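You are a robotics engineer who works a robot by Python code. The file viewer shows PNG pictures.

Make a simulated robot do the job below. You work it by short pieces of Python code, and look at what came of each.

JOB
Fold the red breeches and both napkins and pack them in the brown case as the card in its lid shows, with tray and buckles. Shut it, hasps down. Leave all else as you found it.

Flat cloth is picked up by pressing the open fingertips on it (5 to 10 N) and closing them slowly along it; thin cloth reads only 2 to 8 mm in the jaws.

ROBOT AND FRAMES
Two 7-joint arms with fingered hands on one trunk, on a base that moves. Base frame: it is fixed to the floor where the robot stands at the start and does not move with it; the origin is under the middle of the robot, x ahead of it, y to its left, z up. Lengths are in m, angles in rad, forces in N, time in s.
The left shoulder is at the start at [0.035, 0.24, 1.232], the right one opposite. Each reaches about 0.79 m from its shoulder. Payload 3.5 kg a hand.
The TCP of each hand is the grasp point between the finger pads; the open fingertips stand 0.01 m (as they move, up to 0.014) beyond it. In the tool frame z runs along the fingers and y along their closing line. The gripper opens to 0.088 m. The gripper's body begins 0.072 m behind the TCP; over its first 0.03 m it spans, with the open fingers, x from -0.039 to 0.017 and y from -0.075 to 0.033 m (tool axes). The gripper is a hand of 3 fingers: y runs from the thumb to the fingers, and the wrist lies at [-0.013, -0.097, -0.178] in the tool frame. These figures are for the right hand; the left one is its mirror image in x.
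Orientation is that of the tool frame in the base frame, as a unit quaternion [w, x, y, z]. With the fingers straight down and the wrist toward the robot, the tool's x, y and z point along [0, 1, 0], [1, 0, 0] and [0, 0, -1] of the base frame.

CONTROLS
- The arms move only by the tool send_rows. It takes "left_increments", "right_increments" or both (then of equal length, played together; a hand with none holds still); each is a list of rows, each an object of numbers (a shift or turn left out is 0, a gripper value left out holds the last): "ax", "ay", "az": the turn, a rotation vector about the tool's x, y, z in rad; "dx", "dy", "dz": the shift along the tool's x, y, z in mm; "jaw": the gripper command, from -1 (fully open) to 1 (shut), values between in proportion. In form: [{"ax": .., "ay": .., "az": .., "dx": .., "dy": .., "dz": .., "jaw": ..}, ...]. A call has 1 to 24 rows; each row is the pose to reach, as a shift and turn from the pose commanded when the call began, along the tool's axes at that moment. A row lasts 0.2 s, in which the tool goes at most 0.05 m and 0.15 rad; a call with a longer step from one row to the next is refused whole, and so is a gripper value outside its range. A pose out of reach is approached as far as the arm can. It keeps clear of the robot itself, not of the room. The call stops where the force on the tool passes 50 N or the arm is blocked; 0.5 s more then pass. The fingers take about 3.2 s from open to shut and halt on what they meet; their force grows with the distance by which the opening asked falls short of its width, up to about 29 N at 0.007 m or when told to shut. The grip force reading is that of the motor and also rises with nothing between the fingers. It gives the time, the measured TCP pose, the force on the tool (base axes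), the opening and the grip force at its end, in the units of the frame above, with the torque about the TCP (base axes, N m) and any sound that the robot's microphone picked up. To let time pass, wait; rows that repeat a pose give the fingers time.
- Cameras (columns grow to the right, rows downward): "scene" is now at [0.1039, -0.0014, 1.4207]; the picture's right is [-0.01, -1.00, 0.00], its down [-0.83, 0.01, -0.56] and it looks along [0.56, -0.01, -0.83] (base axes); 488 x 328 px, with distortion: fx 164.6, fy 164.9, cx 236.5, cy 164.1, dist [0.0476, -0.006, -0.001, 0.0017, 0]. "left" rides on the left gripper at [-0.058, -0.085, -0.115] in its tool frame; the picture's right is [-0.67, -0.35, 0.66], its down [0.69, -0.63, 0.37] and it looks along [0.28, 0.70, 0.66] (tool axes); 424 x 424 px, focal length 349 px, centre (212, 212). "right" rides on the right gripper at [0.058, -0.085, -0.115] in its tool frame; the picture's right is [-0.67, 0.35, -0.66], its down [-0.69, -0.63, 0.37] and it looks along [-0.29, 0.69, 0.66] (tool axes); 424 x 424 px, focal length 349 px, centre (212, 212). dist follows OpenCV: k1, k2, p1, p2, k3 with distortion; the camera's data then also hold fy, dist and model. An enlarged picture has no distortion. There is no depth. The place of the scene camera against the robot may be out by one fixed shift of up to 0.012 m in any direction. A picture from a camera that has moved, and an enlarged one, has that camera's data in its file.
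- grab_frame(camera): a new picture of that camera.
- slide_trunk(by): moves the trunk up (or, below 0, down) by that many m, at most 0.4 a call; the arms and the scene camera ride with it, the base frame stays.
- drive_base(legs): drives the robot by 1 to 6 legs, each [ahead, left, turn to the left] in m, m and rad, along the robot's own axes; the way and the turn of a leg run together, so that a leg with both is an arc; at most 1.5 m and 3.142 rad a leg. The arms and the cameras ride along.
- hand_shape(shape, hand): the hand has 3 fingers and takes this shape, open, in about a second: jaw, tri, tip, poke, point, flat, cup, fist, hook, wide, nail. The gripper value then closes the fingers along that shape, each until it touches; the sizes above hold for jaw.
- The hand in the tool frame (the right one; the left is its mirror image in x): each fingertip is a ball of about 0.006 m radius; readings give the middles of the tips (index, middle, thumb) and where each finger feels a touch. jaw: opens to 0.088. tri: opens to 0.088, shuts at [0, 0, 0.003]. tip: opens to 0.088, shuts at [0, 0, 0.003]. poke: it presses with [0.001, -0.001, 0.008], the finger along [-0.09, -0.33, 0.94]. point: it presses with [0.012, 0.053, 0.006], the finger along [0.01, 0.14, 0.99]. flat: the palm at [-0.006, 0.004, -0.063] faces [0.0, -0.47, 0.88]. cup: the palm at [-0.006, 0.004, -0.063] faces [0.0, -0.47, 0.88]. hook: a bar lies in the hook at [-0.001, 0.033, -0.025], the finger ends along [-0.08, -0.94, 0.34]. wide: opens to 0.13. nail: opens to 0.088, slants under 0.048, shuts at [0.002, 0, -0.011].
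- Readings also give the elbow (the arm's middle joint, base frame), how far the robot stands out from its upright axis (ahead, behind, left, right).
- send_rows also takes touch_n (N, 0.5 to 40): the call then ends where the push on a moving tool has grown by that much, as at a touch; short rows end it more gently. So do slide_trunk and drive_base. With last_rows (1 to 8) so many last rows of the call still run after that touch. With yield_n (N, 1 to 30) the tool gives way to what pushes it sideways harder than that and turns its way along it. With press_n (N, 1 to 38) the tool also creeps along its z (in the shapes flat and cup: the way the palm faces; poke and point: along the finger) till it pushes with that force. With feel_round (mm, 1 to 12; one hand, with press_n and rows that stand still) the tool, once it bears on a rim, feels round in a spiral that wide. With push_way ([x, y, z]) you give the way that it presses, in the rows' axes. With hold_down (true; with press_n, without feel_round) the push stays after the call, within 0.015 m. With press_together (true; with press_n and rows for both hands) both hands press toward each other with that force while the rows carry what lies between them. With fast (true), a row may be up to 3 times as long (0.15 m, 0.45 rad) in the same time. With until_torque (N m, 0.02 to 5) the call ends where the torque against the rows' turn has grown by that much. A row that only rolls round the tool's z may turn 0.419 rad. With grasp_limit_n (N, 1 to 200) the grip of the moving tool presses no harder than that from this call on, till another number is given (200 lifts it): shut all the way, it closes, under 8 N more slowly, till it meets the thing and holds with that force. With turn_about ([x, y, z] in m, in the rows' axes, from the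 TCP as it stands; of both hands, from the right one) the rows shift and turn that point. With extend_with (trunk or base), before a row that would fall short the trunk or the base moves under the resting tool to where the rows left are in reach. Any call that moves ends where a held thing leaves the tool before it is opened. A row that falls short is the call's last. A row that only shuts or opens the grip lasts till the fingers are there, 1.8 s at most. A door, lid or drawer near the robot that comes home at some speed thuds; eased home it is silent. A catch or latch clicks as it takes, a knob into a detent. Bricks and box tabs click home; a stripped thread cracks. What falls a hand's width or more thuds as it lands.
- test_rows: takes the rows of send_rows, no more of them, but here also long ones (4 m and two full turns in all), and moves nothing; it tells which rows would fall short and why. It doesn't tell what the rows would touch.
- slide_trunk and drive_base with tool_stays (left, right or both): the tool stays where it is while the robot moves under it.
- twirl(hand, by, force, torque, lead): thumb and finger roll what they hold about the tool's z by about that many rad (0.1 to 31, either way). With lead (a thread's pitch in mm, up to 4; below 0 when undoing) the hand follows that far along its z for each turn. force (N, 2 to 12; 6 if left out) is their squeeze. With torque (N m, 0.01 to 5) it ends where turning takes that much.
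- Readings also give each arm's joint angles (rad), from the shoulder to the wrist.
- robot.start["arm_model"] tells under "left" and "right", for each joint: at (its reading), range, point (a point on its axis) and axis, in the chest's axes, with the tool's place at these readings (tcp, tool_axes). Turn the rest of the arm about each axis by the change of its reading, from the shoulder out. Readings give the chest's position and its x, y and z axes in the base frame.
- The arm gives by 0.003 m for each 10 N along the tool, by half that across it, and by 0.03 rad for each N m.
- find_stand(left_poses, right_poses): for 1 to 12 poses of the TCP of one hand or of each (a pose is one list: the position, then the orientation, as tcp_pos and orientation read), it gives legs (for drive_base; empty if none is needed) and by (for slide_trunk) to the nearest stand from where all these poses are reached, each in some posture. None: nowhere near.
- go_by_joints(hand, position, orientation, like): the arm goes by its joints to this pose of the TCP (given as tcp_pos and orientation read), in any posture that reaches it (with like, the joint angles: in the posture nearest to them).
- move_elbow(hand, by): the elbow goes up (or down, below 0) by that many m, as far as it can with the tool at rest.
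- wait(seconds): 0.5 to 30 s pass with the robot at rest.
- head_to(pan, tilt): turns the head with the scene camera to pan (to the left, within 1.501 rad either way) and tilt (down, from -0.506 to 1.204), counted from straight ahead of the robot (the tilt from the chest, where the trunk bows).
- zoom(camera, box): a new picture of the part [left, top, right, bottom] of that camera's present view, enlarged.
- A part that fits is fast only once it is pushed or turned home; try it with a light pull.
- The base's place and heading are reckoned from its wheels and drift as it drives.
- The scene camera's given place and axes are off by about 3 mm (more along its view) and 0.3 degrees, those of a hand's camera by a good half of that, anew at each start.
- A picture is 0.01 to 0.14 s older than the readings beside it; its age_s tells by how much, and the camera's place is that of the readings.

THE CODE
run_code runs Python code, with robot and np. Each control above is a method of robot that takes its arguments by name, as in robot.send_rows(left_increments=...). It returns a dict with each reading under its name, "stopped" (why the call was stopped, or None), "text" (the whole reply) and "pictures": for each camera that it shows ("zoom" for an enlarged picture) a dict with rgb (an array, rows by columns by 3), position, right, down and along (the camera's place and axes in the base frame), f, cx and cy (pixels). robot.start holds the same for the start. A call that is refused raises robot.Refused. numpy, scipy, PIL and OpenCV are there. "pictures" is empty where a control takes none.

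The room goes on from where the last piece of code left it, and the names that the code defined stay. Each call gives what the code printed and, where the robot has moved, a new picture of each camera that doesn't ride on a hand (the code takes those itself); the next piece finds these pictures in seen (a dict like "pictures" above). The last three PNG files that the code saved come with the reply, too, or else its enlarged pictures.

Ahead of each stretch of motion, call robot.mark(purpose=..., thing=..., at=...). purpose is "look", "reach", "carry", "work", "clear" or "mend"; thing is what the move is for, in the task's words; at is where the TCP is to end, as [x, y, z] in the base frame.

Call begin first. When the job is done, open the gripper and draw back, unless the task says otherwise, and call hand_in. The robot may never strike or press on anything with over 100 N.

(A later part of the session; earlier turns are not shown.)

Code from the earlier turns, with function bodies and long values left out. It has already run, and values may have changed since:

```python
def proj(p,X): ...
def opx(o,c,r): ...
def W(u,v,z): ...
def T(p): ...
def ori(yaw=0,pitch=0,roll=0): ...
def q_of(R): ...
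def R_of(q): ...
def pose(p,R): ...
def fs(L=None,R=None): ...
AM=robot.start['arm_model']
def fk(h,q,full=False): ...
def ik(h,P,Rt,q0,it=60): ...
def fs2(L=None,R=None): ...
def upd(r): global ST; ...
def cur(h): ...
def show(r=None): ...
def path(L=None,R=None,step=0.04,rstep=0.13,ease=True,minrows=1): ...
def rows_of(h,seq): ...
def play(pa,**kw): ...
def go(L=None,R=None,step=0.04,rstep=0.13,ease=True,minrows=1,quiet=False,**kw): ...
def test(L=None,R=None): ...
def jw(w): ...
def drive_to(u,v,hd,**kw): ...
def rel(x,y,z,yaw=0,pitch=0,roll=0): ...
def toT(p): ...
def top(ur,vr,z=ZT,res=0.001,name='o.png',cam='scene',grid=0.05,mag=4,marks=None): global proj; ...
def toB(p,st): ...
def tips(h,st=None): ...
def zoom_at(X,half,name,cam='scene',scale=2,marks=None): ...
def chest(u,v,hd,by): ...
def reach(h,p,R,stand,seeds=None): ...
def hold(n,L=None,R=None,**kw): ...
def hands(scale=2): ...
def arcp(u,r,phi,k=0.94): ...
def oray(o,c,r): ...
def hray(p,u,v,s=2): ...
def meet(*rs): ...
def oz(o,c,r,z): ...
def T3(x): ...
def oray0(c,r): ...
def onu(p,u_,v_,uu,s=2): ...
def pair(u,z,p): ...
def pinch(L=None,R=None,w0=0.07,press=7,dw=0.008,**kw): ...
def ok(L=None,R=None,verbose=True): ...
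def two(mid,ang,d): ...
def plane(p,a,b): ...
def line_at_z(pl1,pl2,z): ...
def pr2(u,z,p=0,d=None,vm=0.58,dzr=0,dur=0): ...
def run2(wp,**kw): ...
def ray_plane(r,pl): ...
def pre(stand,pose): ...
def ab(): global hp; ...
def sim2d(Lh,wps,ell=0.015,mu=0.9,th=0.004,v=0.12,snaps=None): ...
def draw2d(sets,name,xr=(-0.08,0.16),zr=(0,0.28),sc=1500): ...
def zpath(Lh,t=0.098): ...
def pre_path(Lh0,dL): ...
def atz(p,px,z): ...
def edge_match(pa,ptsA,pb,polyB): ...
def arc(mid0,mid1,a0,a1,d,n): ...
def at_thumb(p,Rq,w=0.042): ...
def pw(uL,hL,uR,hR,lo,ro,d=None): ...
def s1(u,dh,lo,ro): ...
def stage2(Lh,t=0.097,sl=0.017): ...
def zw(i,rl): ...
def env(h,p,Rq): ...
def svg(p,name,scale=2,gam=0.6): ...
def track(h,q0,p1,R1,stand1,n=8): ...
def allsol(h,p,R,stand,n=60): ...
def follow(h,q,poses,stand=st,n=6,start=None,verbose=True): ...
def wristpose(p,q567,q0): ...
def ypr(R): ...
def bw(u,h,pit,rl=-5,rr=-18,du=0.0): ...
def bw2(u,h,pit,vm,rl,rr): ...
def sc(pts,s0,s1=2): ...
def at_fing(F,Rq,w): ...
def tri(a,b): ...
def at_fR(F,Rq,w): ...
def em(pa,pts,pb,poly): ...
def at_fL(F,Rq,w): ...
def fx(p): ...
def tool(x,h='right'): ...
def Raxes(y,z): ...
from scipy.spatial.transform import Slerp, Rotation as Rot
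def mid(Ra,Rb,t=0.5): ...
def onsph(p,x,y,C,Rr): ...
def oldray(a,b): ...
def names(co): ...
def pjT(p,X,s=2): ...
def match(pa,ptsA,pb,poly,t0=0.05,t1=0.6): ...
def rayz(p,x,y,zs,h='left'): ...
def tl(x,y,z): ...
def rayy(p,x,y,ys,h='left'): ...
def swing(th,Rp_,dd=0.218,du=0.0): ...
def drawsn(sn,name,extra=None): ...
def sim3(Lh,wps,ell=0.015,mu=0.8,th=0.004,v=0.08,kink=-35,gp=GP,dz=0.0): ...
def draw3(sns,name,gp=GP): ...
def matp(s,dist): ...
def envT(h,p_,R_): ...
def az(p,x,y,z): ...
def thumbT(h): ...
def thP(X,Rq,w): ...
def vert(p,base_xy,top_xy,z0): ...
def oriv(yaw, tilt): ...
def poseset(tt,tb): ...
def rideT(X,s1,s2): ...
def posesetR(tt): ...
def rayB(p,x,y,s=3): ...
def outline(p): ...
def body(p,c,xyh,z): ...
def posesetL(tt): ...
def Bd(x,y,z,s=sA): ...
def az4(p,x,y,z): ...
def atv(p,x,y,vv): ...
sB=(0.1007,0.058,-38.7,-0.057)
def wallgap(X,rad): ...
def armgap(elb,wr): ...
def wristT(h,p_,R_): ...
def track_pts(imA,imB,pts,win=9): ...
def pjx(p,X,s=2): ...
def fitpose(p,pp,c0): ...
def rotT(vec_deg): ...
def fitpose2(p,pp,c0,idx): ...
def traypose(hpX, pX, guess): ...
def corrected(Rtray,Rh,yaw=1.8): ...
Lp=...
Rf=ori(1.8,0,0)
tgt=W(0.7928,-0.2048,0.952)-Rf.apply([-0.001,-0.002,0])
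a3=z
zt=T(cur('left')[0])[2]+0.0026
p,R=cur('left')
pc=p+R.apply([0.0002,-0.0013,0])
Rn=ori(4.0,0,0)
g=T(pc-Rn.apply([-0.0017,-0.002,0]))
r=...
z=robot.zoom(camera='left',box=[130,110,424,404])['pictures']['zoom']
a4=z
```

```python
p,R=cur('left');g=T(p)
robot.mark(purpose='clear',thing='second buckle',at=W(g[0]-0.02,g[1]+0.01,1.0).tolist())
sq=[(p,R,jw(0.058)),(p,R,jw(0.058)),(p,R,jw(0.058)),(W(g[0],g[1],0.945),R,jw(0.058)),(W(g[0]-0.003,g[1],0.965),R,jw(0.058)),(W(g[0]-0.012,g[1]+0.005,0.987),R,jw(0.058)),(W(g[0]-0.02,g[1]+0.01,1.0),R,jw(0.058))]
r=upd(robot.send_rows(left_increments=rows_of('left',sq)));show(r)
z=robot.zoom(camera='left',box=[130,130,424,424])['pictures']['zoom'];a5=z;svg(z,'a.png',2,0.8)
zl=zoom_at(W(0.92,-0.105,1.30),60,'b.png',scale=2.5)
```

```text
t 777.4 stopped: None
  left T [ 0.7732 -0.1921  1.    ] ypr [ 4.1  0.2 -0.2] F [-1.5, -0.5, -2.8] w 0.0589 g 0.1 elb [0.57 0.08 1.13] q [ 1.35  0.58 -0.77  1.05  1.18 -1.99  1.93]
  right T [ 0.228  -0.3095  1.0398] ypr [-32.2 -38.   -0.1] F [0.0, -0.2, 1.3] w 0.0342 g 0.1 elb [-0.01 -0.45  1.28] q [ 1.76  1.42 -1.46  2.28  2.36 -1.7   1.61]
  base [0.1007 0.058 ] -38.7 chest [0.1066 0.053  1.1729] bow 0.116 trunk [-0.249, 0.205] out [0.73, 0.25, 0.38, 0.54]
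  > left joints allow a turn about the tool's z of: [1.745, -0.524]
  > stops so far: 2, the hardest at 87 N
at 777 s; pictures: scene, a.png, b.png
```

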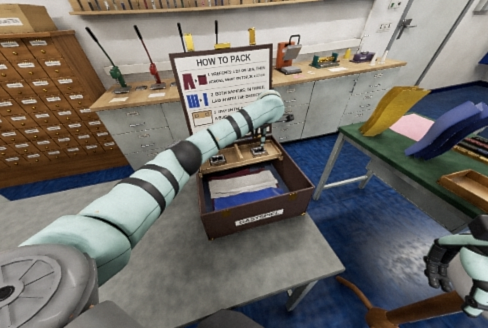

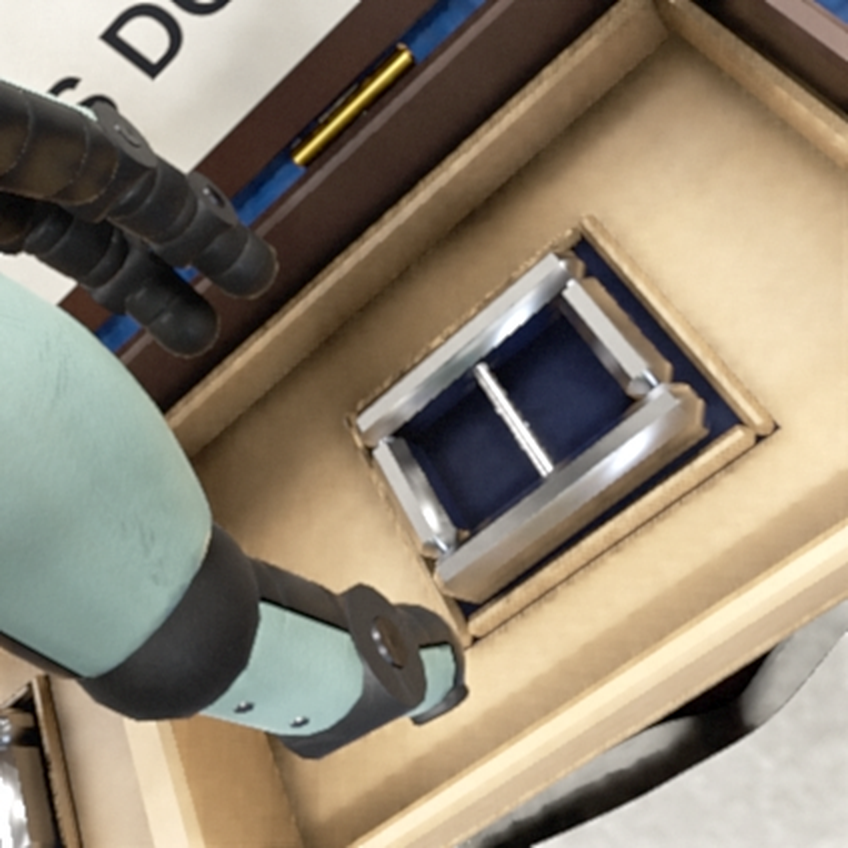

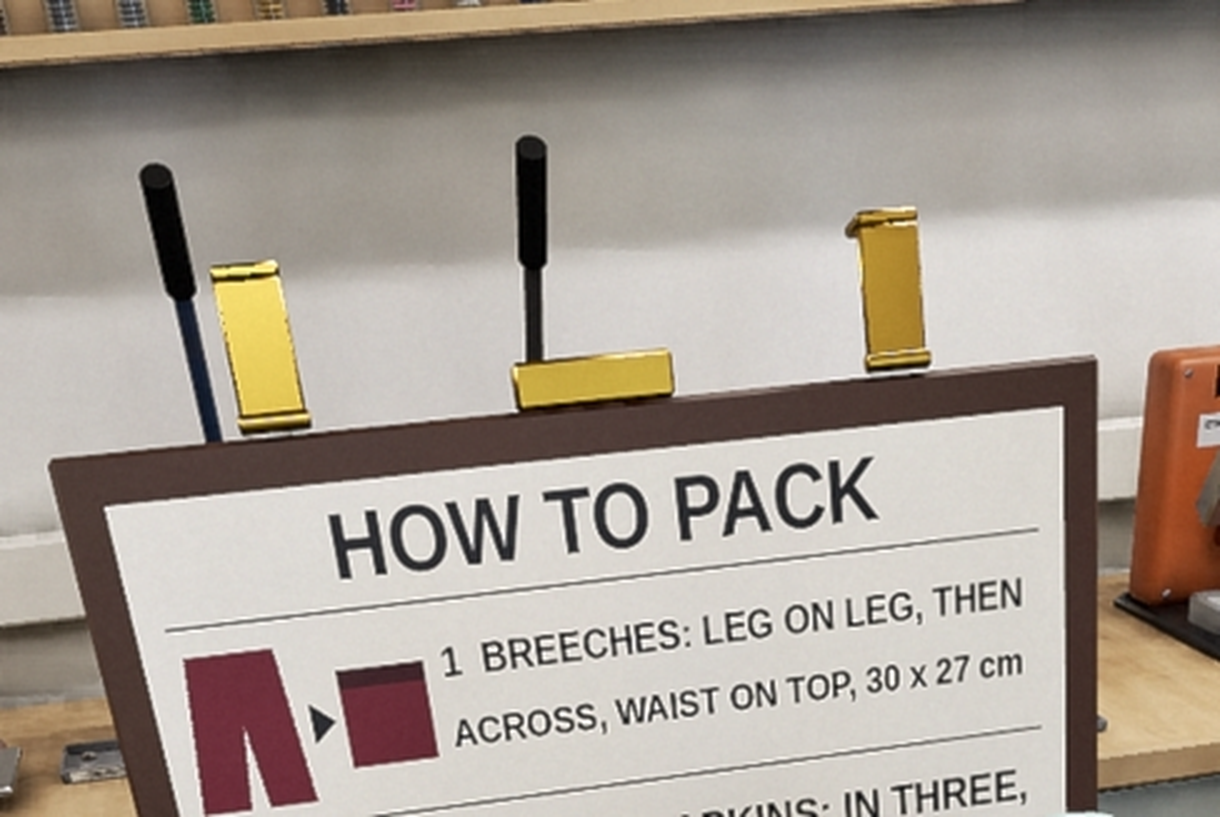

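```python
print(meet(hray(a3,232,97),hray(a4,190,35),hray(a5,403,57)))
print(meet(hray(a4,68,165),hray(a5,297,160)))
z1=zoom_at(W(0.93,-0.105,1.33),22,'a.png',scale=2)
z2=zoom_at(W(0.93,0.005,1.35),22,'b.png',scale=2)
z3=zoom_at(W(0.93,-0.225,1.35),22,'c.png',scale=2)
```

```text
(array([ 0.8614, -0.2326,  0.958 ]), [0.0001, 0.0001, 0.0])
(array([ 0.8615, -0.1992,  0.9574]), [0.0008, 0.0008])
at 777 s; pictures: a.png, b.png, c.png
```

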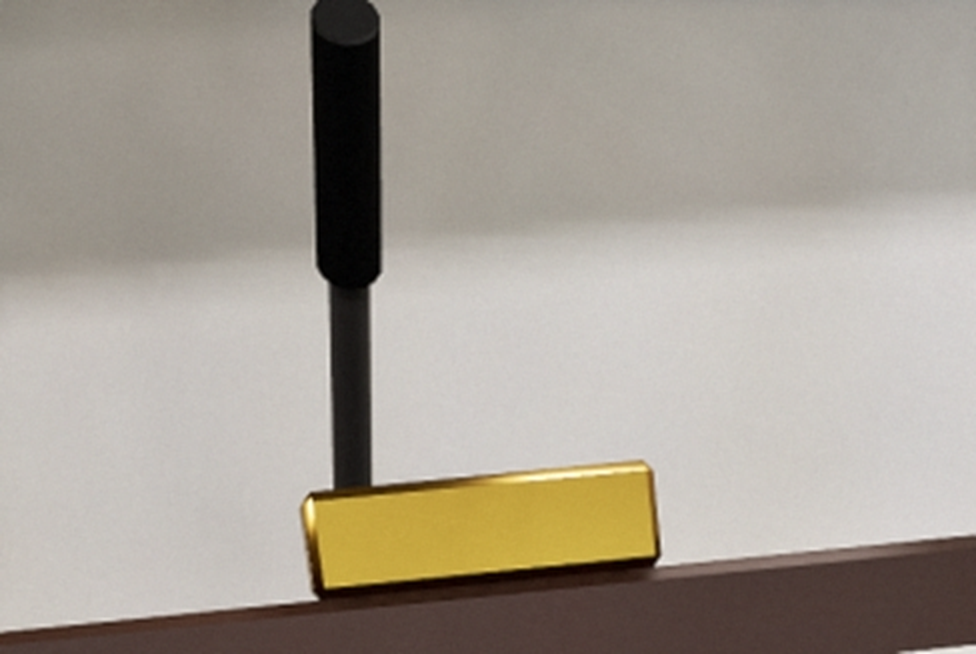

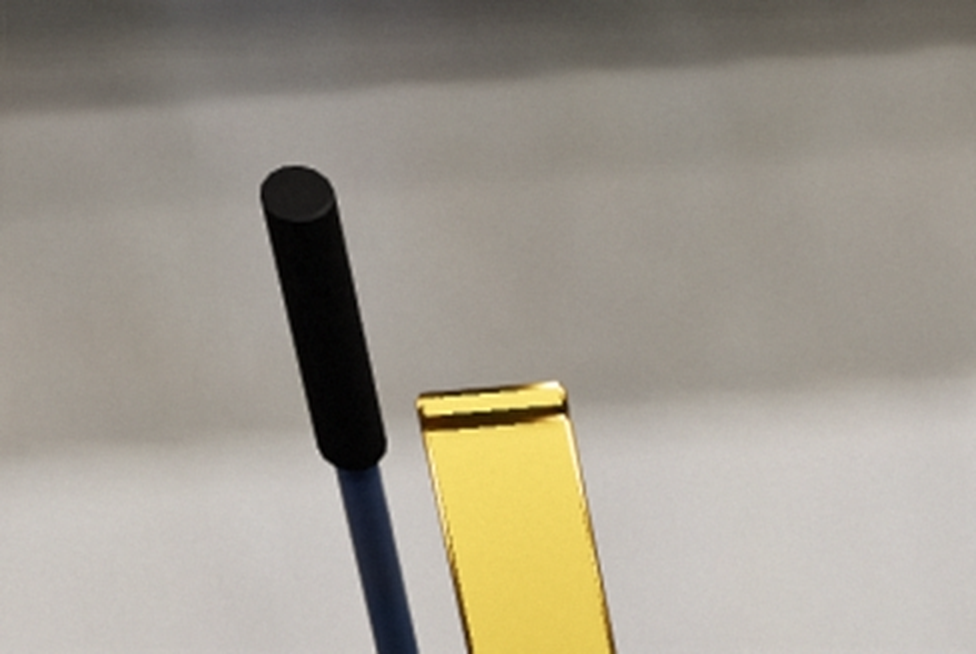

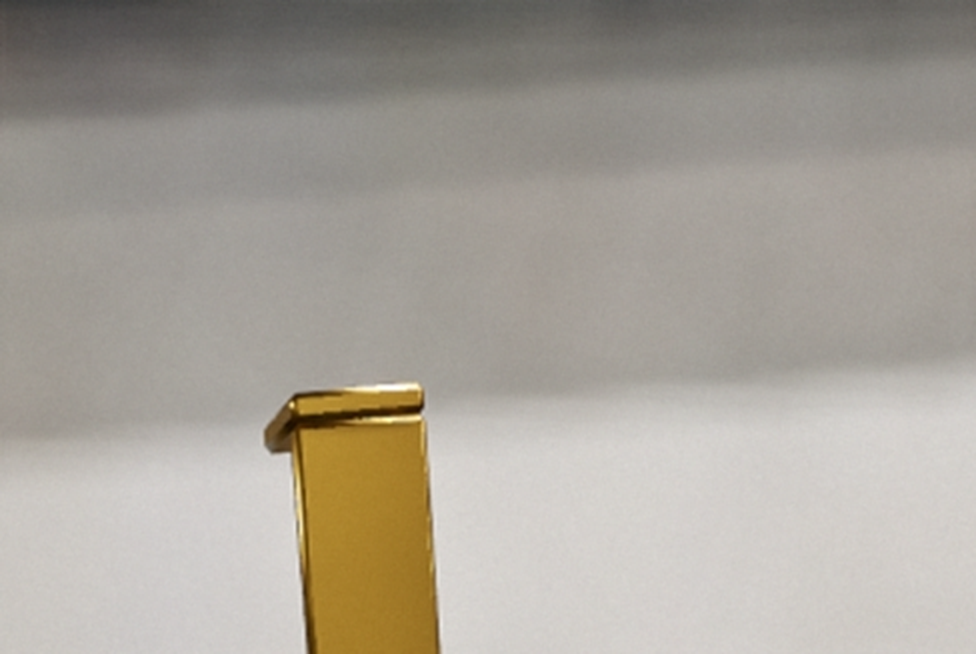

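```python
from scipy.optimize import least_squares
yc=np.radians(1.7); cu=np.array([np.cos(yc),np.sin(yc),0]); cv=np.array([-np.sin(yc),np.cos(yc),0]); cz=np.array([0,0,1.])
H0=np.array([0.8615,-0.216,0.958])+0.108*cv
print(H0)
pz=fx(zl)
def onv(p,x,y,v,s=2.5):
    o,d=hray(p,x,y,s); t=(v-(o-H0)@cv)/(d@cv); X=o+d*t; return X
def lidc(X):
    a=-(X-H0)@cu; b=X[2]-H0[2]; return np.hypot(a,b).round(4),np.degrees(np.arctan2(b,a)).round(1),((X-H0)@cv).round(4)
def onang(p,x,y,ang,off=0.0,s=2.5):
    a=np.radians(ang); n=np.sin(a)*cu+np.cos(a)*cz   # lid's outward normal
    o,d=hray(p,x,y,s); t=(off-(o-H0)@n)/(d@n); X=o+d*t
    e_=-np.cos(a)*cu+np.sin(a)*cz
    return X.round(4),((X-H0)@e_).round(4),((X-H0)@cv).round(4)
for ang in (95,98,100,103,105,110):
    print(ang,[onang(pz,x,y,ang)[1:] for x,y in [(50,468),(1098,364)]])
zf=zoom_at(W(0.51,-0.11,0.92),60,'a.png',scale=2.5)
zw=zoom_at(W(0.88,-0.11,1.13),110,'b.png',scale=2.5)
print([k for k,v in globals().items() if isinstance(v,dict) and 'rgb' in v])
```

```text
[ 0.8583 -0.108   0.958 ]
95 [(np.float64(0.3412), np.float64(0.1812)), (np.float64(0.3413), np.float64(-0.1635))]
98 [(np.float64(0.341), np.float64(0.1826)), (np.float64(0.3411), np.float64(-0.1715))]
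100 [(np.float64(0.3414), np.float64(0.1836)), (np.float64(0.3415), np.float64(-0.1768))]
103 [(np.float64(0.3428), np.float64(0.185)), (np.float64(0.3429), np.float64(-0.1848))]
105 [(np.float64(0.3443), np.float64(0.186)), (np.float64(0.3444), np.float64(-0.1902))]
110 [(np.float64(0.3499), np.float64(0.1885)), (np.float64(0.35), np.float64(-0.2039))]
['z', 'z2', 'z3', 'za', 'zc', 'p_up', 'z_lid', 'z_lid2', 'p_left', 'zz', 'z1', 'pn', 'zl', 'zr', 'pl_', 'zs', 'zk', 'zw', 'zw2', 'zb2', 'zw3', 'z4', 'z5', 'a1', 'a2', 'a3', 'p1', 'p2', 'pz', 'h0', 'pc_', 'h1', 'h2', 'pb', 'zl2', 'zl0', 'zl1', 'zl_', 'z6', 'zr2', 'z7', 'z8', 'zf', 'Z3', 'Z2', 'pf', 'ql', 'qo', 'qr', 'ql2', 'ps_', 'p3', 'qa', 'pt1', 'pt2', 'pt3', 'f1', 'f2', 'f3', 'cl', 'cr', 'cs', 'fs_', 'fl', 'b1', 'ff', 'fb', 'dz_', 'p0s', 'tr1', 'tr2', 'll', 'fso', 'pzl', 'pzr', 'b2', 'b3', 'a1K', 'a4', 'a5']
at 777 s; pictures: a.png, b.png
```

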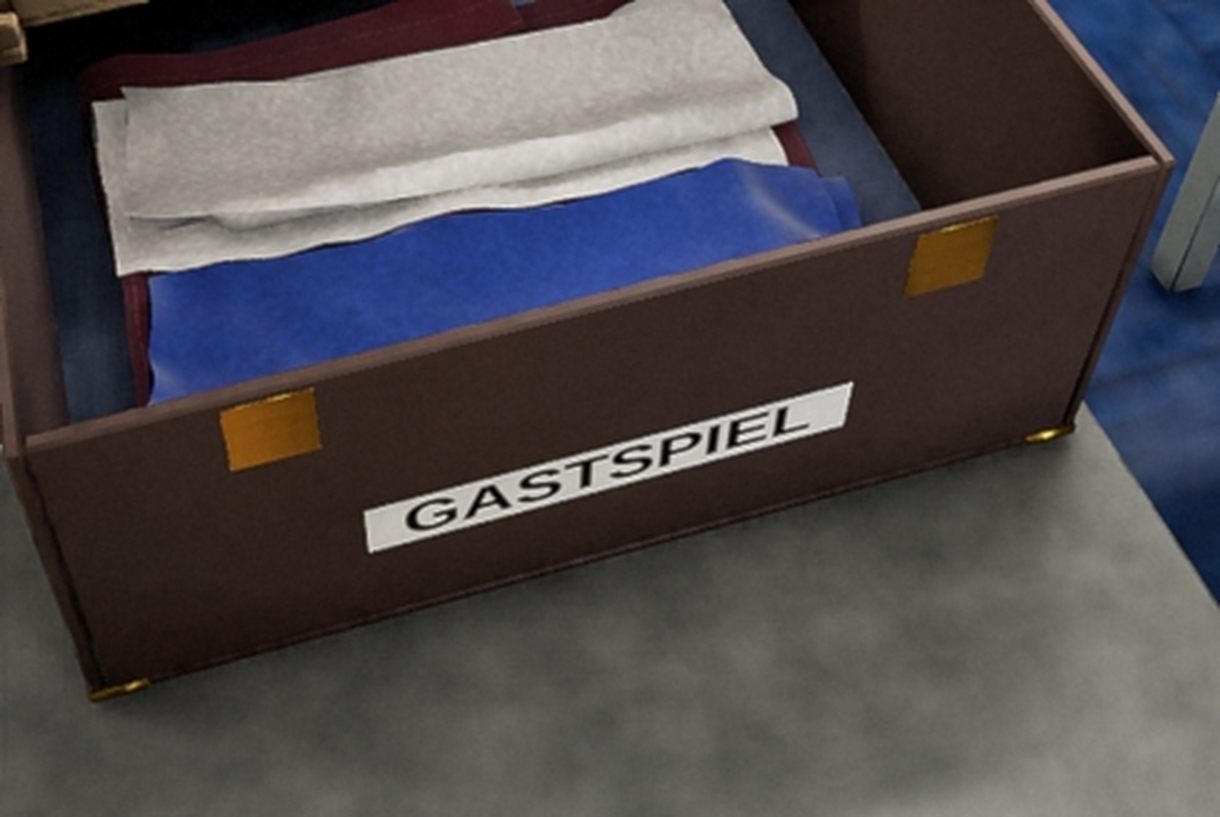

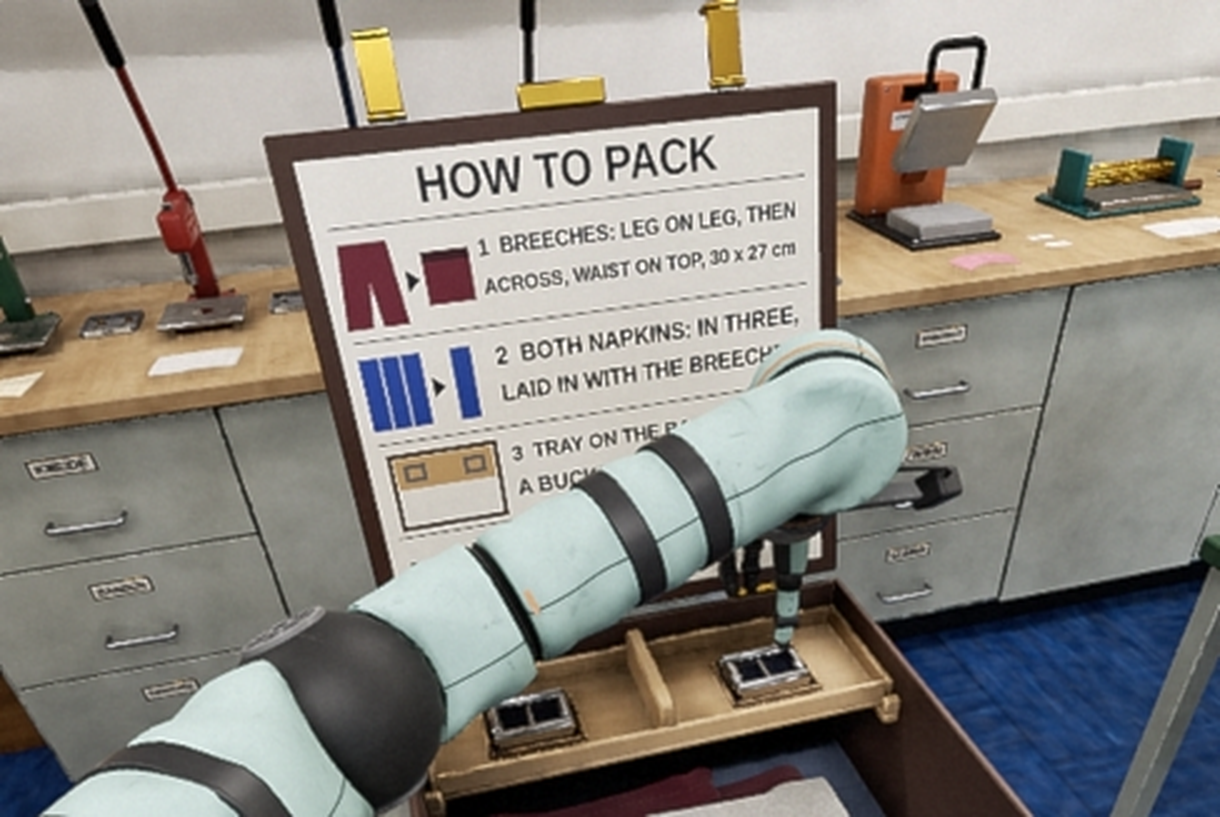

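```python
for ang in (103,105):
    print(ang)
    for nm,pts in [('tab',[(513,366),(668,349),(674,393),(519,409)]),('haspL',[(212,266),(277,261),(238,428),(311,420)]),('haspR',[(860,212),(917,208),(866,362),(931,357)])]:
        print(nm,[tuple(float(a) for a in onang(pz,x,y,ang,0.003)[1:]) for x,y in pts])
def lidf(ang):
    a=np.radians(ang); return -np.cos(a)*cu+np.sin(a)*cz, np.sin(a)*cu+np.cos(a)*cz
Wd=lambda d: W(*d)-W(0,0,0)
def lidpose(ang,alpha,lean,r=0.354,off=0.003,lat=0.0):
    e_,n=lidf(ang); P=H0+r*e_+off*n+lat*cv
    al=np.radians(alpha); le=np.radians(lean)
    y=n*np.cos(al)+e_*np.sin(al); z=-e_*np.cos(al)+n*np.sin(al)
    z=z*np.cos(le)-cv*np.sin(le); x=np.cross(y,z)
    return W(*P),Rot.from_matrix(np.c_[Wd(x),Wd(y),Wd(z)])
for by in (-0.057,0.0,0.05,0.1,0.14):
    s_=(sB[0],sB[1],sB[2],by); C,Rc=chest(*s_); sh=T(C+Rc@[0.045,0.24,0.003])
    out=[]
    for al,le in [(20,20),(30,0),(30,20),(30,30),(40,0),(40,20),(50,0),(50,20)]:
        p,R=lidpose(104,al,le); wr=T(p+R.apply([0.013,-0.097,-0.178])); out.append(round(float(np.linalg.norm(wr-sh)),3))
    print(by,sh.round(3),out)
```

```text
103
tab [(0.3589, 0.0274), (0.3596, -0.027), (0.347, -0.0275), (0.3467, 0.0274)]
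haspL [(0.3927, 0.1201), (0.3926, 0.0993), (0.349, 0.1224), (0.3493, 0.0981)]
haspR [(0.3929, -0.0989), (0.3927, -0.1195), (0.3505, -0.098), (0.3502, -0.1223)]
105
tab [(0.3609, 0.0256), (0.3616, -0.0297), (0.3486, -0.0302), (0.3484, 0.0257)]
haspL [(0.3954, 0.1199), (0.3954, 0.0988), (0.3508, 0.1223), (0.351, 0.0975)]
haspR [(0.3957, -0.1034), (0.3955, -0.1243), (0.3523, -0.1019), (0.3519, -0.1266)]
-0.057 [0.29  0.214 1.171] [0.659, 0.66, 0.63, 0.617, 0.632, 0.603, 0.607, 0.58]
0.0 [0.276 0.225 1.233] [0.652, 0.654, 0.624, 0.611, 0.627, 0.599, 0.605, 0.578]
0.05 [0.264 0.235 1.286] [0.65, 0.653, 0.624, 0.612, 0.629, 0.601, 0.609, 0.582]
0.1 [0.252 0.245 1.34 ] [0.654, 0.658, 0.629, 0.618, 0.635, 0.608, 0.618, 0.592]
0.14 [0.242 0.252 1.383] [0.66, 0.665, 0.636, 0.626, 0.644, 0.617, 0.628, 0.603]
at 777 s; pictures: none, as the robot has not moved
```

```python
def lidgap(X,ang):
    # X table coords (n,3): distance to lid plate + hasps, and to case box / table
    e_,n=lidf(ang); D=X-H0; r=D@e_; o=D@n; l=D@cv
    def box(r0,r1,l0,l1,o0,o1): return np.sqrt(np.maximum(np.maximum(r0-r,r-r1),0)**2+np.maximum(np.maximum(l0-l,l-l1),0)**2+np.maximum(np.maximum(o0-o,o-o1),0)**2)
    d=np.minimum(box(0,0.347,-0.19,0.19,-0.003,0.012),np.minimum(box(0.34,0.397,0.097,0.123,0,0.02),box(0.34,0.397,-0.123,-0.097,0,0.02)))
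    e0,n0=lidf(0); r=D@e0;o=D@n0
    d2=box(0,0.347,-0.19,0.19,-0.16,0)
    d3=np.sqrt(np.maximum(0.322-X[:,0],0)**2+np.maximum(X[:,2]-0.799,0)**2+np.maximum(-0.315-X[:,1],0)**2)
    return np.minimum(np.minimum(d,d2),d3)
rng=np.random.default_rng(0)
def postures(h,p,R,stand,ang,n=40):
    C,Rc=chest(*stand);P=Rc.T@(p-C);Rt=Rc.T@R.as_matrix();lo,hi=np.array(AM[h]['range']).T;out=[]
    for i in range(n):
        s=np.array([rng.uniform(-0.8,2.2),rng.uniform(0,2),rng.uniform(-1.5,1.0),rng.uniform(0.6,2.2),rng.uniform(0,2.5),rng.uniform(-2.3,-0.3),rng.uniform(0,2.2)])
        q,er=ik(h,P,Rt,s,40)
        if er>2e-3: continue
        pts=fk(h,q,True)[2];seg=np.r_[np.linspace(pts[3],pts[5],6),np.linspace(pts[2],pts[3],4)[1:]]
        cl_=np.min(np.linalg.norm(np.maximum(np.abs(seg-[0,0,-0.15])-[0.11,0.13,0.25],0),axis=1))-0.05
        X=np.array([T(C+Rc@x) for x in seg])
        out.append((T(C+Rc@pts[3]).round(2).tolist(),round(float(lidgap(X,ang).min()-0.06),3),round(float(cl_),3),round(float(min(np.min(q-lo),np.min(hi-q))),2),q.round(2).tolist()))
    return sorted(out,key=lambda o:o[0][2])
prof=lambda ang:(np.interp(ang,[0,25,50,70,90,104],[-20,-10,0,16,35,48]),np.interp(ang,[0,50,104],[0,8,22]))
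for by in (-0.057,0.13):
    print('by',by)
    for ang in (70,45,30,15,0):
        p,R=lidpose(ang,*prof(ang)); o=postures('left',p,R,(sB[0],sB[1],sB[2],by),ang)
        print(' ang',ang,'wrist',T(p+R.apply([0.013,-0.097,-0.178])).round(2))
        for x in o[::max(1,len(o)//5)]: print('    ',x)
```

```text
by -0.057
 ang 70 wrist [ 0.56 -0.06  1.37]
     ([0.47, -0.03, 1.1], 0.088, 0.07, 0.38, [1.39, -0.02, 0.39, 1.76, -0.1, -1.94, 0.82])
     ([0.57, 0.08, 1.12], 0.099, 0.13, 0.5, [1.32, 0.53, -0.12, 1.75, 0.7, -2.36, 1.6])
     ([0.59, 0.14, 1.18], 0.09, 0.154, 0.49, [1.4, 0.83, -0.42, 1.76, 1.06, -2.37, 1.94])
     ([0.6, 0.18, 1.22], 0.087, 0.163, 0.6, [1.53, 1.0, -0.68, 1.77, 1.21, -2.26, 2.09])
     ([0.6, 0.19, 1.24], 0.088, 0.164, 0.66, [1.59, 1.06, -0.79, 1.77, 1.25, -2.2, 2.13])
     ([0.46, 0.19, 1.45], 0.112, 0.123, 0.03, [2.77, 0.96, -2.53, 1.77, 1.45, -1.21, 2.37])
 ang 45 wrist [ 0.42 -0.09  1.27]
     ([0.45, 0.01, 1.0], 0.015, 0.063, 0.37, [1.03, -0.01, -0.21, 2.15, -0.04, -2.38, 1.27])
     ([0.45, 0.01, 1.0], 0.013, 0.065, 0.37, [1.03, -0.0, -0.21, 2.15, -0.03, -2.39, 1.28])
     ([0.45, 0.01, 1.0], 0.012, 0.066, 0.36, [1.04, 0.01, -0.22, 2.15, -0.01, -2.41, 1.3])
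     ([0.47, 0.02, 1.01], 0.006, 0.073, 0.36, [1.05, 0.06, -0.24, 2.15, 0.09, -2.49, 1.4])
     ([0.5, 0.04, 1.02], 0.007, 0.09, 0.11, [1.08, 0.19, -0.32, 2.15, 0.42, -2.75, 1.71])
     ([0.5, 0.04, 1.03], 0.01, 0.093, 0.05, [1.09, 0.21, -0.33, 2.15, 0.5, -2.82, 1.8])
     ([0.55, 0.16, 1.35], 0.059, 0.135, 0.09, [2.12, 1.01, -1.63, 2.19, 2.77, 2.7, -2.2])
 ang 30 wrist [ 0.35 -0.1   1.17]
     ([0.29, 0.04, 0.92], 0.068, -0.008, 0.03, [0.53, -0.37, -0.43, 2.21, -0.91, -1.64, 0.93])
     ([0.4, 0.06, 0.93], 0.048, 0.047, 0.29, [0.72, -0.04, -0.55, 2.23, -0.46, -2.18, 1.31])
     ([0.44, 0.07, 0.95], 0.004, 0.07, 0.28, [0.81, 0.1, -0.62, 2.23, -0.17, -2.47, 1.57])
     ([0.45, 0.07, 0.96], -0.006, 0.075, 0.28, [0.83, 0.13, -0.64, 2.23, -0.09, -2.55, 1.65])
     ([0.48, 0.07, 0.97], -0.026, 0.088, 0.06, [0.89, 0.21, -0.69, 2.24, 0.19, -2.8, 1.92])
     ([0.47, 0.07, 0.97], -0.021, 0.084, 0.15, [0.87, 0.19, -0.67, 2.24, 0.09, -2.71, 1.83])
 ang 15 wrist [ 0.31 -0.1   1.05]
     ([0.33, 0.13, 0.88], 0.024, 0.029, 0.34, [0.36, -0.06, -0.76, 2.11, -0.98, -1.85, 1.44])
     ([0.37, 0.13, 0.89], 0.032, 0.055, 0.4, [0.46, 0.04, -0.82, 2.11, -0.79, -2.07, 1.56])
     ([0.41, 0.12, 0.91], 0.047, 0.073, 0.4, [0.59, 0.16, -0.9, 2.12, -0.51, -2.36, 1.77])
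     ([0.45, 0.12, 0.93], 0.009, 0.089, 0.11, [0.72, 0.26, -1.0, 2.12, -0.1, -2.75, 2.12])
     ([0.46, 0.12, 0.94], 0.006, 0.09, 0.05, [0.73, 0.27, -1.01, 2.13, -0.04, -2.81, 2.18])
     ([0.4, -0.05, 1.32], 0.103, 0.024, 0.05, [2.3, 0.11, -2.28, 2.12, 2.54, -2.81, -1.96])
 ang 0 wrist [ 0.3  -0.11  0.93]
     ([0.25, 0.16, 0.87], 0.046, -0.036, 0.25, [0.07, -0.15, -0.71, 1.81, -1.51, -1.57, 1.8])
     ([0.35, 0.17, 0.88], 0.02, 0.046, 0.51, [0.34, 0.1, -0.94, 1.82, -0.97, -2.09, 1.95])
     ([0.4, 0.16, 0.89], 0.034, 0.074, 0.47, [0.47, 0.2, -1.06, 1.83, -0.66, -2.39, 2.13])
     ([0.41, 0.15, 0.9], 0.04, 0.082, 0.37, [0.52, 0.22, -1.1, 1.83, -0.54, -2.5, 2.21])
     ([0.41, 0.15, 0.9], 0.038, 0.08, 0.39, [0.51, 0.22, -1.09, 1.83, -0.57, -2.47, 2.19])
     ([0.42, 0.15, 0.91], 0.043, 0.085, 0.24, [0.56, 0.24, -1.14, 1.83, -0.4, -2.62, 2.31])
by 0.13
 ang 70 wrist [ 0.56 -0.06  1.37]
     ([0.44, 0.11, 1.18], 0.112, 0.079, 0.54, [0.72, 0.14, -0.02, 1.65, -0.06, -1.59, 1.21])
     ([0.49, 0.17, 1.21], 0.112, 0.12, 0.84, [0.77, 0.44, -0.31, 1.66, 0.24, -1.77, 1.58])
     ([0.52, 0.19, 1.25], 0.109, 0.141, 0.85, [0.84, 0.62, -0.52, 1.66, 0.43, -1.83, 1.81])
     ([0.54, 0.21, 1.29], 0.106, 0.156, 0.85, [0.95, 0.76, -0.74, 1.67, 0.59, -1.85, 2.01])
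     ([0.55, 0.22, 1.32], 0.105, 0.162, 0.84, [1.04, 0.84, -0.89, 1.67, 0.68, -1.84, 2.12])
     ([0.55, 0.22, 1.37], 0.106, 0.167, 0.73, [1.19, 0.93, -1.13, 1.68, 0.79, -1.8, 2.28])
 ang 45 wrist [ 0.42 -0.09  1.27]
     ([0.29, 0.11, 1.11], 0.113, 0.004, 0.19, [0.32, -0.21, -0.24, 1.88, -0.68, -1.45, 1.21])
     ([0.26, 0.09, 1.12], 0.113, -0.029, 0.03, [0.28, -0.37, -0.13, 1.88, -0.84, -1.26, 1.06])
     ([0.42, 0.17, 1.14], 0.096, 0.09, 0.62, [0.52, 0.26, -0.6, 1.89, -0.09, -2.04, 1.79])
     ([0.48, 0.18, 1.19], 0.072, 0.12, 0.53, [0.69, 0.47, -0.82, 1.9, 0.32, -2.33, 2.2])
     ([0.52, 0.18, 1.25], 0.06, 0.139, 0.32, [0.89, 0.62, -1.07, 1.91, 0.73, -2.54, 2.62])
 ang 30 wrist [ 0.35 -0.1   1.17]
     ([0.29, 0.17, 1.08], 0.111, 0.014, 0.36, [0.17, -0.05, -0.59, 1.76, -0.87, -1.6, 1.68])
     ([0.32, 0.18, 1.09], 0.106, 0.036, 0.44, [0.23, 0.04, -0.66, 1.77, -0.74, -1.74, 1.77])
     ([0.2, 0.14, 1.1], 0.115, -0.05, 0.03, [-0.01, -0.37, -0.35, 1.75, -1.33, -1.13, 1.48])
     ([0.4, 0.18, 1.12], 0.077, 0.091, 0.66, [0.45, 0.27, -0.92, 1.78, -0.22, -2.2, 2.16])
     ([0.43, 0.18, 1.14], 0.066, 0.101, 0.47, [0.55, 0.34, -1.04, 1.78, 0.02, -2.39, 2.36])
     ([0.48, 0.16, 1.2], 0.044, 0.116, 0.03, [0.77, 0.45, -1.27, 1.79, 0.65, -2.83, 2.93])
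 ang 15 wrist [ 0.31 -0.1   1.05]
     ([0.22, 0.16, 1.08], 0.117, -0.05, 0.16, [-0.02, -0.24, -0.51, 1.41, -1.51, -1.42, 2.05])
     ([0.26, 0.18, 1.08], 0.11, -0.02, 0.3, [0.08, -0.1, -0.67, 1.41, -1.21, -1.64, 2.1])
     ([0.32, 0.18, 1.09], 0.094, 0.03, 0.47, [0.24, 0.07, -0.91, 1.42, -0.76, -1.99, 2.26])
     ([0.32, 0.18, 1.09], 0.094, 0.03, 0.47, [0.24, 0.07, -0.91, 1.42, -0.77, -1.99, 2.26])
     ([0.39, 0.16, 1.12], 0.066, 0.08, 0.3, [0.5, 0.22, -1.25, 1.43, -0.06, -2.5, 2.7])
     ([0.41, 0.15, 1.14], 0.055, 0.084, 0.03, [0.6, 0.24, -1.37, 1.43, 0.29, -2.74, 2.97])
 ang 0 wrist [ 0.3  -0.11  0.93]
     ([0.29, 0.12, 1.1], 0.073, 0.001, 0.15, [0.34, -0.15, -0.94, 0.66, -0.78, -2.16, 2.85])
     ([0.25, 0.11, 1.1], 0.073, -0.042, 0.09, [0.2, -0.31, -0.4, 0.66, -1.55, -1.85, 2.74])
     ([0.24, 0.11, 1.1], 0.073, -0.046, 0.06, [0.19, -0.34, -0.32, 0.65, -1.65, -1.82, 2.75])
     ([0.31, 0.11, 1.11], 0.073, 0.018, 0.03, [0.42, -0.11, -1.19, 0.67, -0.4, -2.32, 2.97])
     ([0.29, 0.12, 1.11], 0.073, 0.004, 0.14, [0.35, -0.15, -0.97, 0.66, -0.73, -2.18, 2.87])
     ([0.31, 0.11, 1.11], 0.073, 0.017, 0.03, [0.42, -0.11, -1.18, 0.66, -0.4, -2.32, 2.97])
at 777 s; pictures: none, as the robot has not moved
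```

```python
prof=lambda ang:(np.interp(ang,[0,25,50,70,90,104],[-22,-12,0,16,35,48]),np.interp(ang,[0,50,104],[22,22,22]))
for by in (0.04,0.08):
    print('by',by)
    for ang in (104,85,60,45,30,15,0):
        p,R=lidpose(ang,*prof(ang)); o=postures('left',p,R,(sB[0],sB[1],sB[2],by),ang,30)
        o=[x for x in o if x[2]>0.02]
        print(' ang',ang,'wrist',T(p+R.apply([0.013,-0.097,-0.178])).round(2),np.round(ypr(R),0))
        for x in (o[::max(1,len(o)//2)]+o[-1:])[:4]: print('    ',x)
```

```text
by 0.04
 ang 104 wrist [ 0.77 -0.03  1.38] [-11.  36. -18.]
     ([0.55, 0.1, 1.26], 0.122, 0.129, 0.69, [1.33, 0.5, 0.16, 0.72, 0.14, -0.99, 0.89])
     ([0.57, 0.14, 1.29], 0.122, 0.148, 0.69, [1.38, 0.76, -0.57, 0.73, 0.59, -0.95, 1.25])
     ([0.56, 0.16, 1.35], 0.122, 0.15, 0.7, [1.64, 0.91, -1.48, 0.74, 1.02, -0.75, 1.57])
 ang 85 wrist [ 0.66 -0.04  1.39] [-11.  37. -18.]
     ([0.49, 0.05, 1.17], 0.109, 0.089, 0.54, [1.13, 0.14, 0.43, 1.47, 0.02, -1.45, 0.81])
     ([0.56, 0.16, 1.2], 0.109, 0.147, 1.05, [1.07, 0.67, -0.21, 1.47, 0.52, -1.57, 1.44])
     ([0.57, 0.23, 1.32], 0.109, 0.174, 1.03, [1.41, 1.1, -1.02, 1.48, 0.85, -1.39, 1.93])
     ([0.57, 0.23, 1.32], 0.109, 0.174, 1.03, [1.41, 1.1, -1.02, 1.48, 0.85, -1.39, 1.93])
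 ang 60 wrist [ 0.51 -0.04  1.33] [-12.  40. -17.]
     ([0.45, 0.08, 1.08], 0.076, 0.075, 0.49, [0.8, 0.1, -0.0, 2.02, 0.11, -1.86, 1.22])
     ([0.52, 0.16, 1.12], 0.087, 0.129, 0.49, [0.85, 0.5, -0.28, 2.03, 0.49, -2.08, 1.73])
     ([0.58, 0.23, 1.27], 0.076, 0.175, 0.47, [1.2, 1.02, -0.88, 2.05, 0.93, -2.08, 2.37])
     ([0.58, 0.23, 1.27], 0.076, 0.175, 0.47, [1.2, 1.02, -0.88, 2.05, 0.93, -2.08, 2.37])
 ang 45 wrist [ 0.43 -0.04  1.26] [-14.  45. -16.]
     ([0.35, 0.09, 1.02], 0.09, 0.034, 0.29, [0.51, -0.12, -0.19, 2.2, -0.27, -1.65, 1.11])
     ([0.48, 0.16, 1.07], 0.077, 0.112, 0.3, [0.67, 0.39, -0.47, 2.21, 0.22, -2.14, 1.8])
     ([0.58, 0.2, 1.29], 0.046, 0.167, 0.03, [1.37, 0.98, -1.31, 2.24, 1.1, -2.47, 2.97])
     ([0.58, 0.2, 1.29], 0.046, 0.167, 0.03, [1.37, 0.98, -1.31, 2.24, 1.1, -2.47, 2.97])
 ang 30 wrist [ 0.37 -0.04  1.16] [-16.  52. -14.]
     ([0.3, 0.17, 0.98], 0.088, 0.022, 0.31, [0.19, -0.04, -0.51, 2.2, -0.67, -1.41, 1.34])
     ([0.44, 0.2, 1.03], 0.071, 0.109, 0.29, [0.49, 0.39, -0.78, 2.22, -0.2, -2.04, 1.93])
     ([0.54, 0.18, 1.15], 0.022, 0.138, 0.03, [0.96, 0.7, -1.23, 2.24, 0.75, -2.81, 2.97])
     ([0.54, 0.18, 1.15], 0.022, 0.138, 0.03, [0.96, 0.7, -1.23, 2.24, 0.75, -2.81, 2.97])
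 ang 15 wrist [ 0.33 -0.04  1.05] [-17.  61. -11.]
     ([0.33, 0.23, 0.98], 0.085, 0.036, 0.51, [0.14, 0.2, -0.81, 2.01, -0.93, -1.54, 1.89])
     ([0.46, 0.21, 1.04], 0.047, 0.095, 0.49, [0.54, 0.48, -1.19, 2.02, -0.27, -2.26, 2.42])
     ([0.41, -0.05, 1.33], 0.078, 0.05, 0.05, [1.9, -0.0, -2.5, 2.0, 2.76, 2.82, -1.05])
     ([0.41, -0.05, 1.33], 0.078, 0.05, 0.05, [1.9, -0.0, -2.5, 2.0, 2.76, 2.82, -1.05])
 ang 0 wrist [ 0.32 -0.05  0.93] [-19.  70.  -8.]
     ([0.32, 0.24, 0.98], 0.072, 0.024, 0.59, [0.09, 0.19, -0.88, 1.62, -1.24, -1.57, 2.32])
     ([0.43, 0.2, 1.02], 0.046, 0.084, 0.25, [0.51, 0.4, -1.39, 1.63, -0.39, -2.32, 2.76])
     ([0.45, 0.18, 1.04], 0.036, 0.094, 0.03, [0.63, 0.41, -1.52, 1.63, -0.1, -2.55, 2.97])
     ([0.45, 0.18, 1.04], 0.036, 0.094, 0.03, [0.63, 0.41, -1.52, 1.63, -0.1, -2.55, 2.97])
by 0.08
 ang 104 wrist [ 0.77 -0.03  1.38] [-11.  36. -18.]
     ([0.54, 0.12, 1.3], 0.122, 0.135, 0.58, [1.27, 0.57, -0.18, 0.62, 0.26, -0.84, 1.07])
     ([0.55, 0.15, 1.33], 0.122, 0.146, 0.59, [1.37, 0.75, -0.85, 0.62, 0.64, -0.79, 1.37])
     ([0.54, 0.14, 1.4], 0.122, 0.138, 0.5, [1.7, 0.78, -2.06, 0.62, 1.21, -0.5, 1.76])
 ang 85 wrist [ 0.66 -0.04  1.39] [-11.  37. -18.]
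     ([0.47, 0.06, 1.19], 0.109, 0.083, 0.5, [1.02, 0.1, 0.42, 1.43, -0.04, -1.32, 0.8])
     ([0.55, 0.19, 1.24], 0.109, 0.151, 1.08, [1.0, 0.7, -0.34, 1.43, 0.48, -1.46, 1.53])
     ([0.51, 0.17, 1.51], 0.109, 0.126, 0.09, [2.14, 0.9, -2.48, 1.44, 0.91, -0.84, 2.63])
     ([0.51, 0.17, 1.51], 0.109, 0.126, 0.09, [2.14, 0.9, -2.48, 1.44, 0.91, -0.84, 2.63])
 ang 60 wrist [ 0.51 -0.04  1.33] [-12.  40. -17.]
     ([0.36, 0.06, 1.1], 0.095, 0.028, 0.2, [0.68, -0.2, 0.17, 1.98, -0.2, -1.49, 0.87])
     ([0.55, 0.22, 1.23], 0.082, 0.162, 0.52, [0.91, 0.82, -0.67, 1.99, 0.65, -2.0, 2.15])
     ([0.54, 0.22, 1.46], 0.093, 0.155, 0.13, [1.86, 1.07, -1.92, 2.01, 0.98, -1.72, 2.87])
 ang 45 wrist [ 0.43 -0.04  1.26] [-14.  45. -16.]
     ([0.34, 0.13, 1.05], 0.09, 0.044, 0.36, [0.38, -0.05, -0.25, 2.13, -0.32, -1.54, 1.22])
     ([0.52, 0.21, 1.17], 0.062, 0.147, 0.36, [0.77, 0.68, -0.8, 2.15, 0.44, -2.22, 2.29])
     ([0.56, 0.21, 1.31], 0.053, 0.165, 0.07, [1.25, 0.92, -1.36, 2.17, 0.92, -2.38, 2.94])
     ([0.56, 0.21, 1.31], 0.053, 0.165, 0.07, [1.25, 0.92, -1.36, 2.17, 0.92, -2.38, 2.94])
 ang 30 wrist [ 0.37 -0.04  1.16] [-16.  52. -14.]
     ([0.3, 0.2, 1.02], 0.088, 0.03, 0.42, [0.13, 0.03, -0.54, 2.09, -0.73, -1.36, 1.5])
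     ([0.42, 0.22, 1.06], 0.075, 0.105, 0.41, [0.4, 0.39, -0.82, 2.1, -0.31, -1.91, 1.99])
     ([0.53, 0.19, 1.19], 0.033, 0.143, 0.03, [0.92, 0.68, -1.35, 2.12, 0.61, -2.65, 2.97])
     ([0.53, 0.19, 1.19], 0.033, 0.143, 0.03, [0.92, 0.68, -1.35, 2.12, 0.61, -2.65, 2.97])
 ang 15 wrist [ 0.33 -0.04  1.05] [-17.  61. -11.]
     ([0.33, 0.24, 1.02], 0.084, 0.038, 0.63, [0.13, 0.23, -0.85, 1.85, -0.94, -1.56, 2.06])
     ([0.39, 0.24, 1.05], 0.072, 0.069, 0.66, [0.3, 0.36, -1.03, 1.86, -0.65, -1.87, 2.26])
     ([0.48, 0.19, 1.12], 0.034, 0.11, 0.03, [0.73, 0.51, -1.48, 1.87, 0.2, -2.6, 2.97])
     ([0.48, 0.19, 1.12], 0.034, 0.11, 0.03, [0.73, 0.51, -1.48, 1.87, 0.2, -2.6, 2.97])
 ang 0 wrist [ 0.32 -0.05  0.93] [-19.  70.  -8.]
     ([0.32, 0.23, 1.02], 0.072, 0.024, 0.49, [0.13, 0.17, -0.94, 1.4, -1.19, -1.66, 2.51])
     ([0.4, 0.2, 1.05], 0.06, 0.07, 0.22, [0.41, 0.31, -1.33, 1.41, -0.55, -2.15, 2.78])
     ([0.42, 0.18, 1.07], 0.049, 0.082, 0.03, [0.53, 0.33, -1.5, 1.41, -0.25, -2.37, 2.97])
     ([0.42, 0.18, 1.07], 0.049, 0.082, 0.03, [0.53, 0.33, -1.5, 1.41, -0.25, -2.37, 2.97])
at 777 s; pictures: none, as the robot has not moved
```

```python
pg,Rg=lidpose(104,48,22,r=0.339,off=0.004)
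ph=pg-Rg.apply([0,0,0.065])
print(T(pg),T(ph))
robot.mark(purpose='reach',thing='lid of the brown case (its middle tab)',at=ph.tolist())
r=upd(robot.slide_trunk(by=0.10));show(r)
p,R=cur('left')
Lp=[(W(0.80,-0.14,1.22),mid(R,Rg,0.5),jw(0.056)),(W(0.855,-0.095,1.318),mid(R,Rg,0.9),jw(0.056)),(ph,Rg,jw(0.056))]
good=ok(L=Lp);print(good, ok(L=Lp+[(pg,Rg,jw(0.056))]))
if good:
    go(L=Lp,step=0.04)
    k1=robot.grab_frame(camera='left')['pictures']['left'];svg(k1,'a.png',2,0.8)
```

```text
[ 0.9442 -0.1055  1.286 ] [ 0.9097 -0.0822  1.3359]
t 780.2 stopped: the arm was blocked (the scanner: something stands in the trunk's way); the commanded pose is now the measured one
  left T [ 0.7736 -0.1925  1.0816] ypr [ 4.1  0.1 -0.1] F [-1.0, -0.9, -1.3] w 0.0589 g 0.2 elb [0.53 0.06 1.2 ] q [ 1.27  0.37 -0.44  0.84  0.82 -1.92  1.69]
  right T [ 0.2282 -0.3104  1.1221] ypr [-32.2 -38.   -0.1] F [-0.9, 0.4, 1.2] w 0.0342 g 0.0 elb [-0.02 -0.44  1.37] q [ 1.7   1.36 -1.49  2.19  2.35 -1.69  1.55]
  base [0.1007 0.0581] -38.7 chest [0.09   0.0659 1.2554] bow 0.046 trunk [-0.332, 0.123] out [0.73, 0.25, 0.34, 0.53]
  > stops so far: 3, the hardest at 87 N
  > stopped: the arm was blocked (the scanner: something stands in the trunk's way); the commanded pose is now the measured one
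True True
t 783.3 stopped: None
  left T [ 0.9096 -0.0811  1.336 ] ypr [-10.9  35.8 -18.2] F [-1.8, -1.7, -1.1] w 0.0566 g 0.2 elb [0.58 0.17 1.25] q [ 1.28  0.83 -0.31  1.13  0.66 -1.34  1.29]
  right T [ 0.2284 -0.3094  1.1221] ypr [-32.2 -38.   -0.1] F [-1.1, 1.2, 1.7] w 0.0342 g 0.2 elb [-0.02 -0.44  1.37] q [ 1.7   1.35 -1.49  2.19  2.34 -1.69  1.55]
  base [0.1007 0.0581] -38.7 chest [0.09   0.067  1.2572] bow 0.044 trunk [-0.332, 0.123] out [0.76, 0.25, 0.46, 0.53]
  > left joints allow a turn about the tool's z of: [1.396, -0.873]
  > stops so far: 3, the hardest at 87 N
at 783 s; pictures: scene, a.png
```

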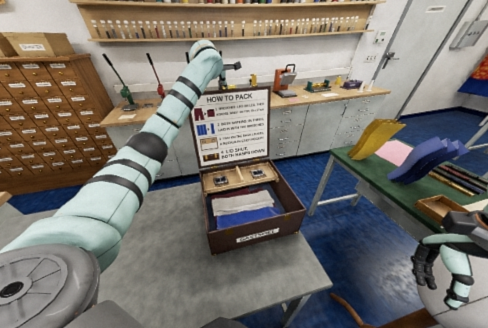

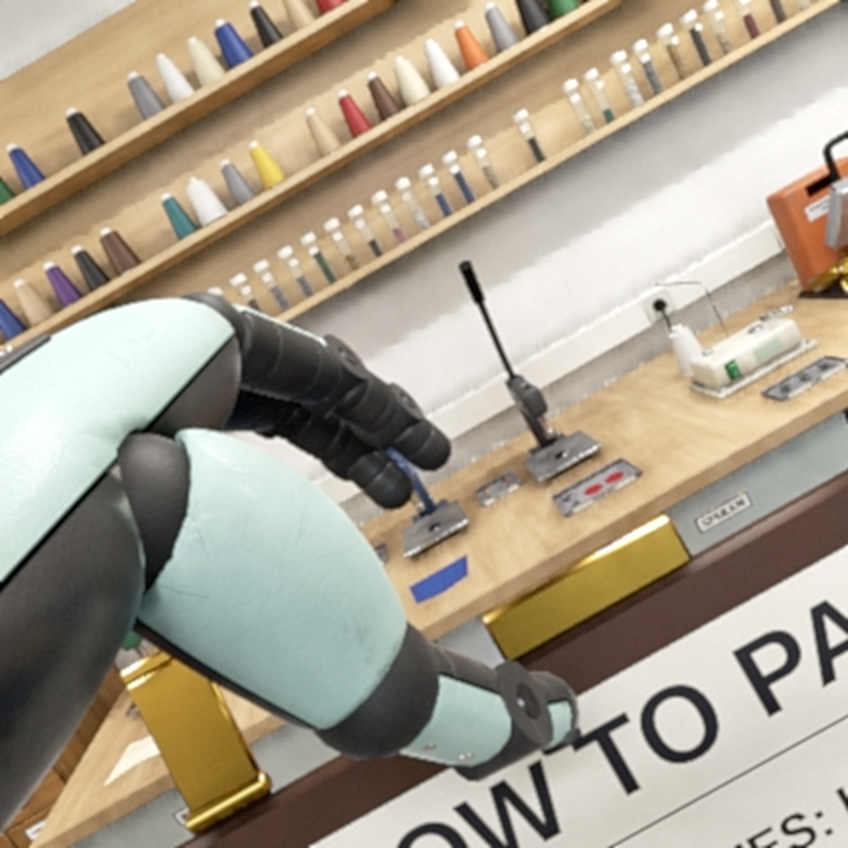

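```python
k2=robot.zoom(camera='left',box=[220,230,370,380])['pictures']['zoom'];svg(k2,'a.png',2,0.8)
k3=robot.zoom(camera='left',box=[40,304,160,424])['pictures']['zoom'];svg(k3,'b.png',2,0.8)
```

```text
at 783 s; pictures: a.png, b.png
```

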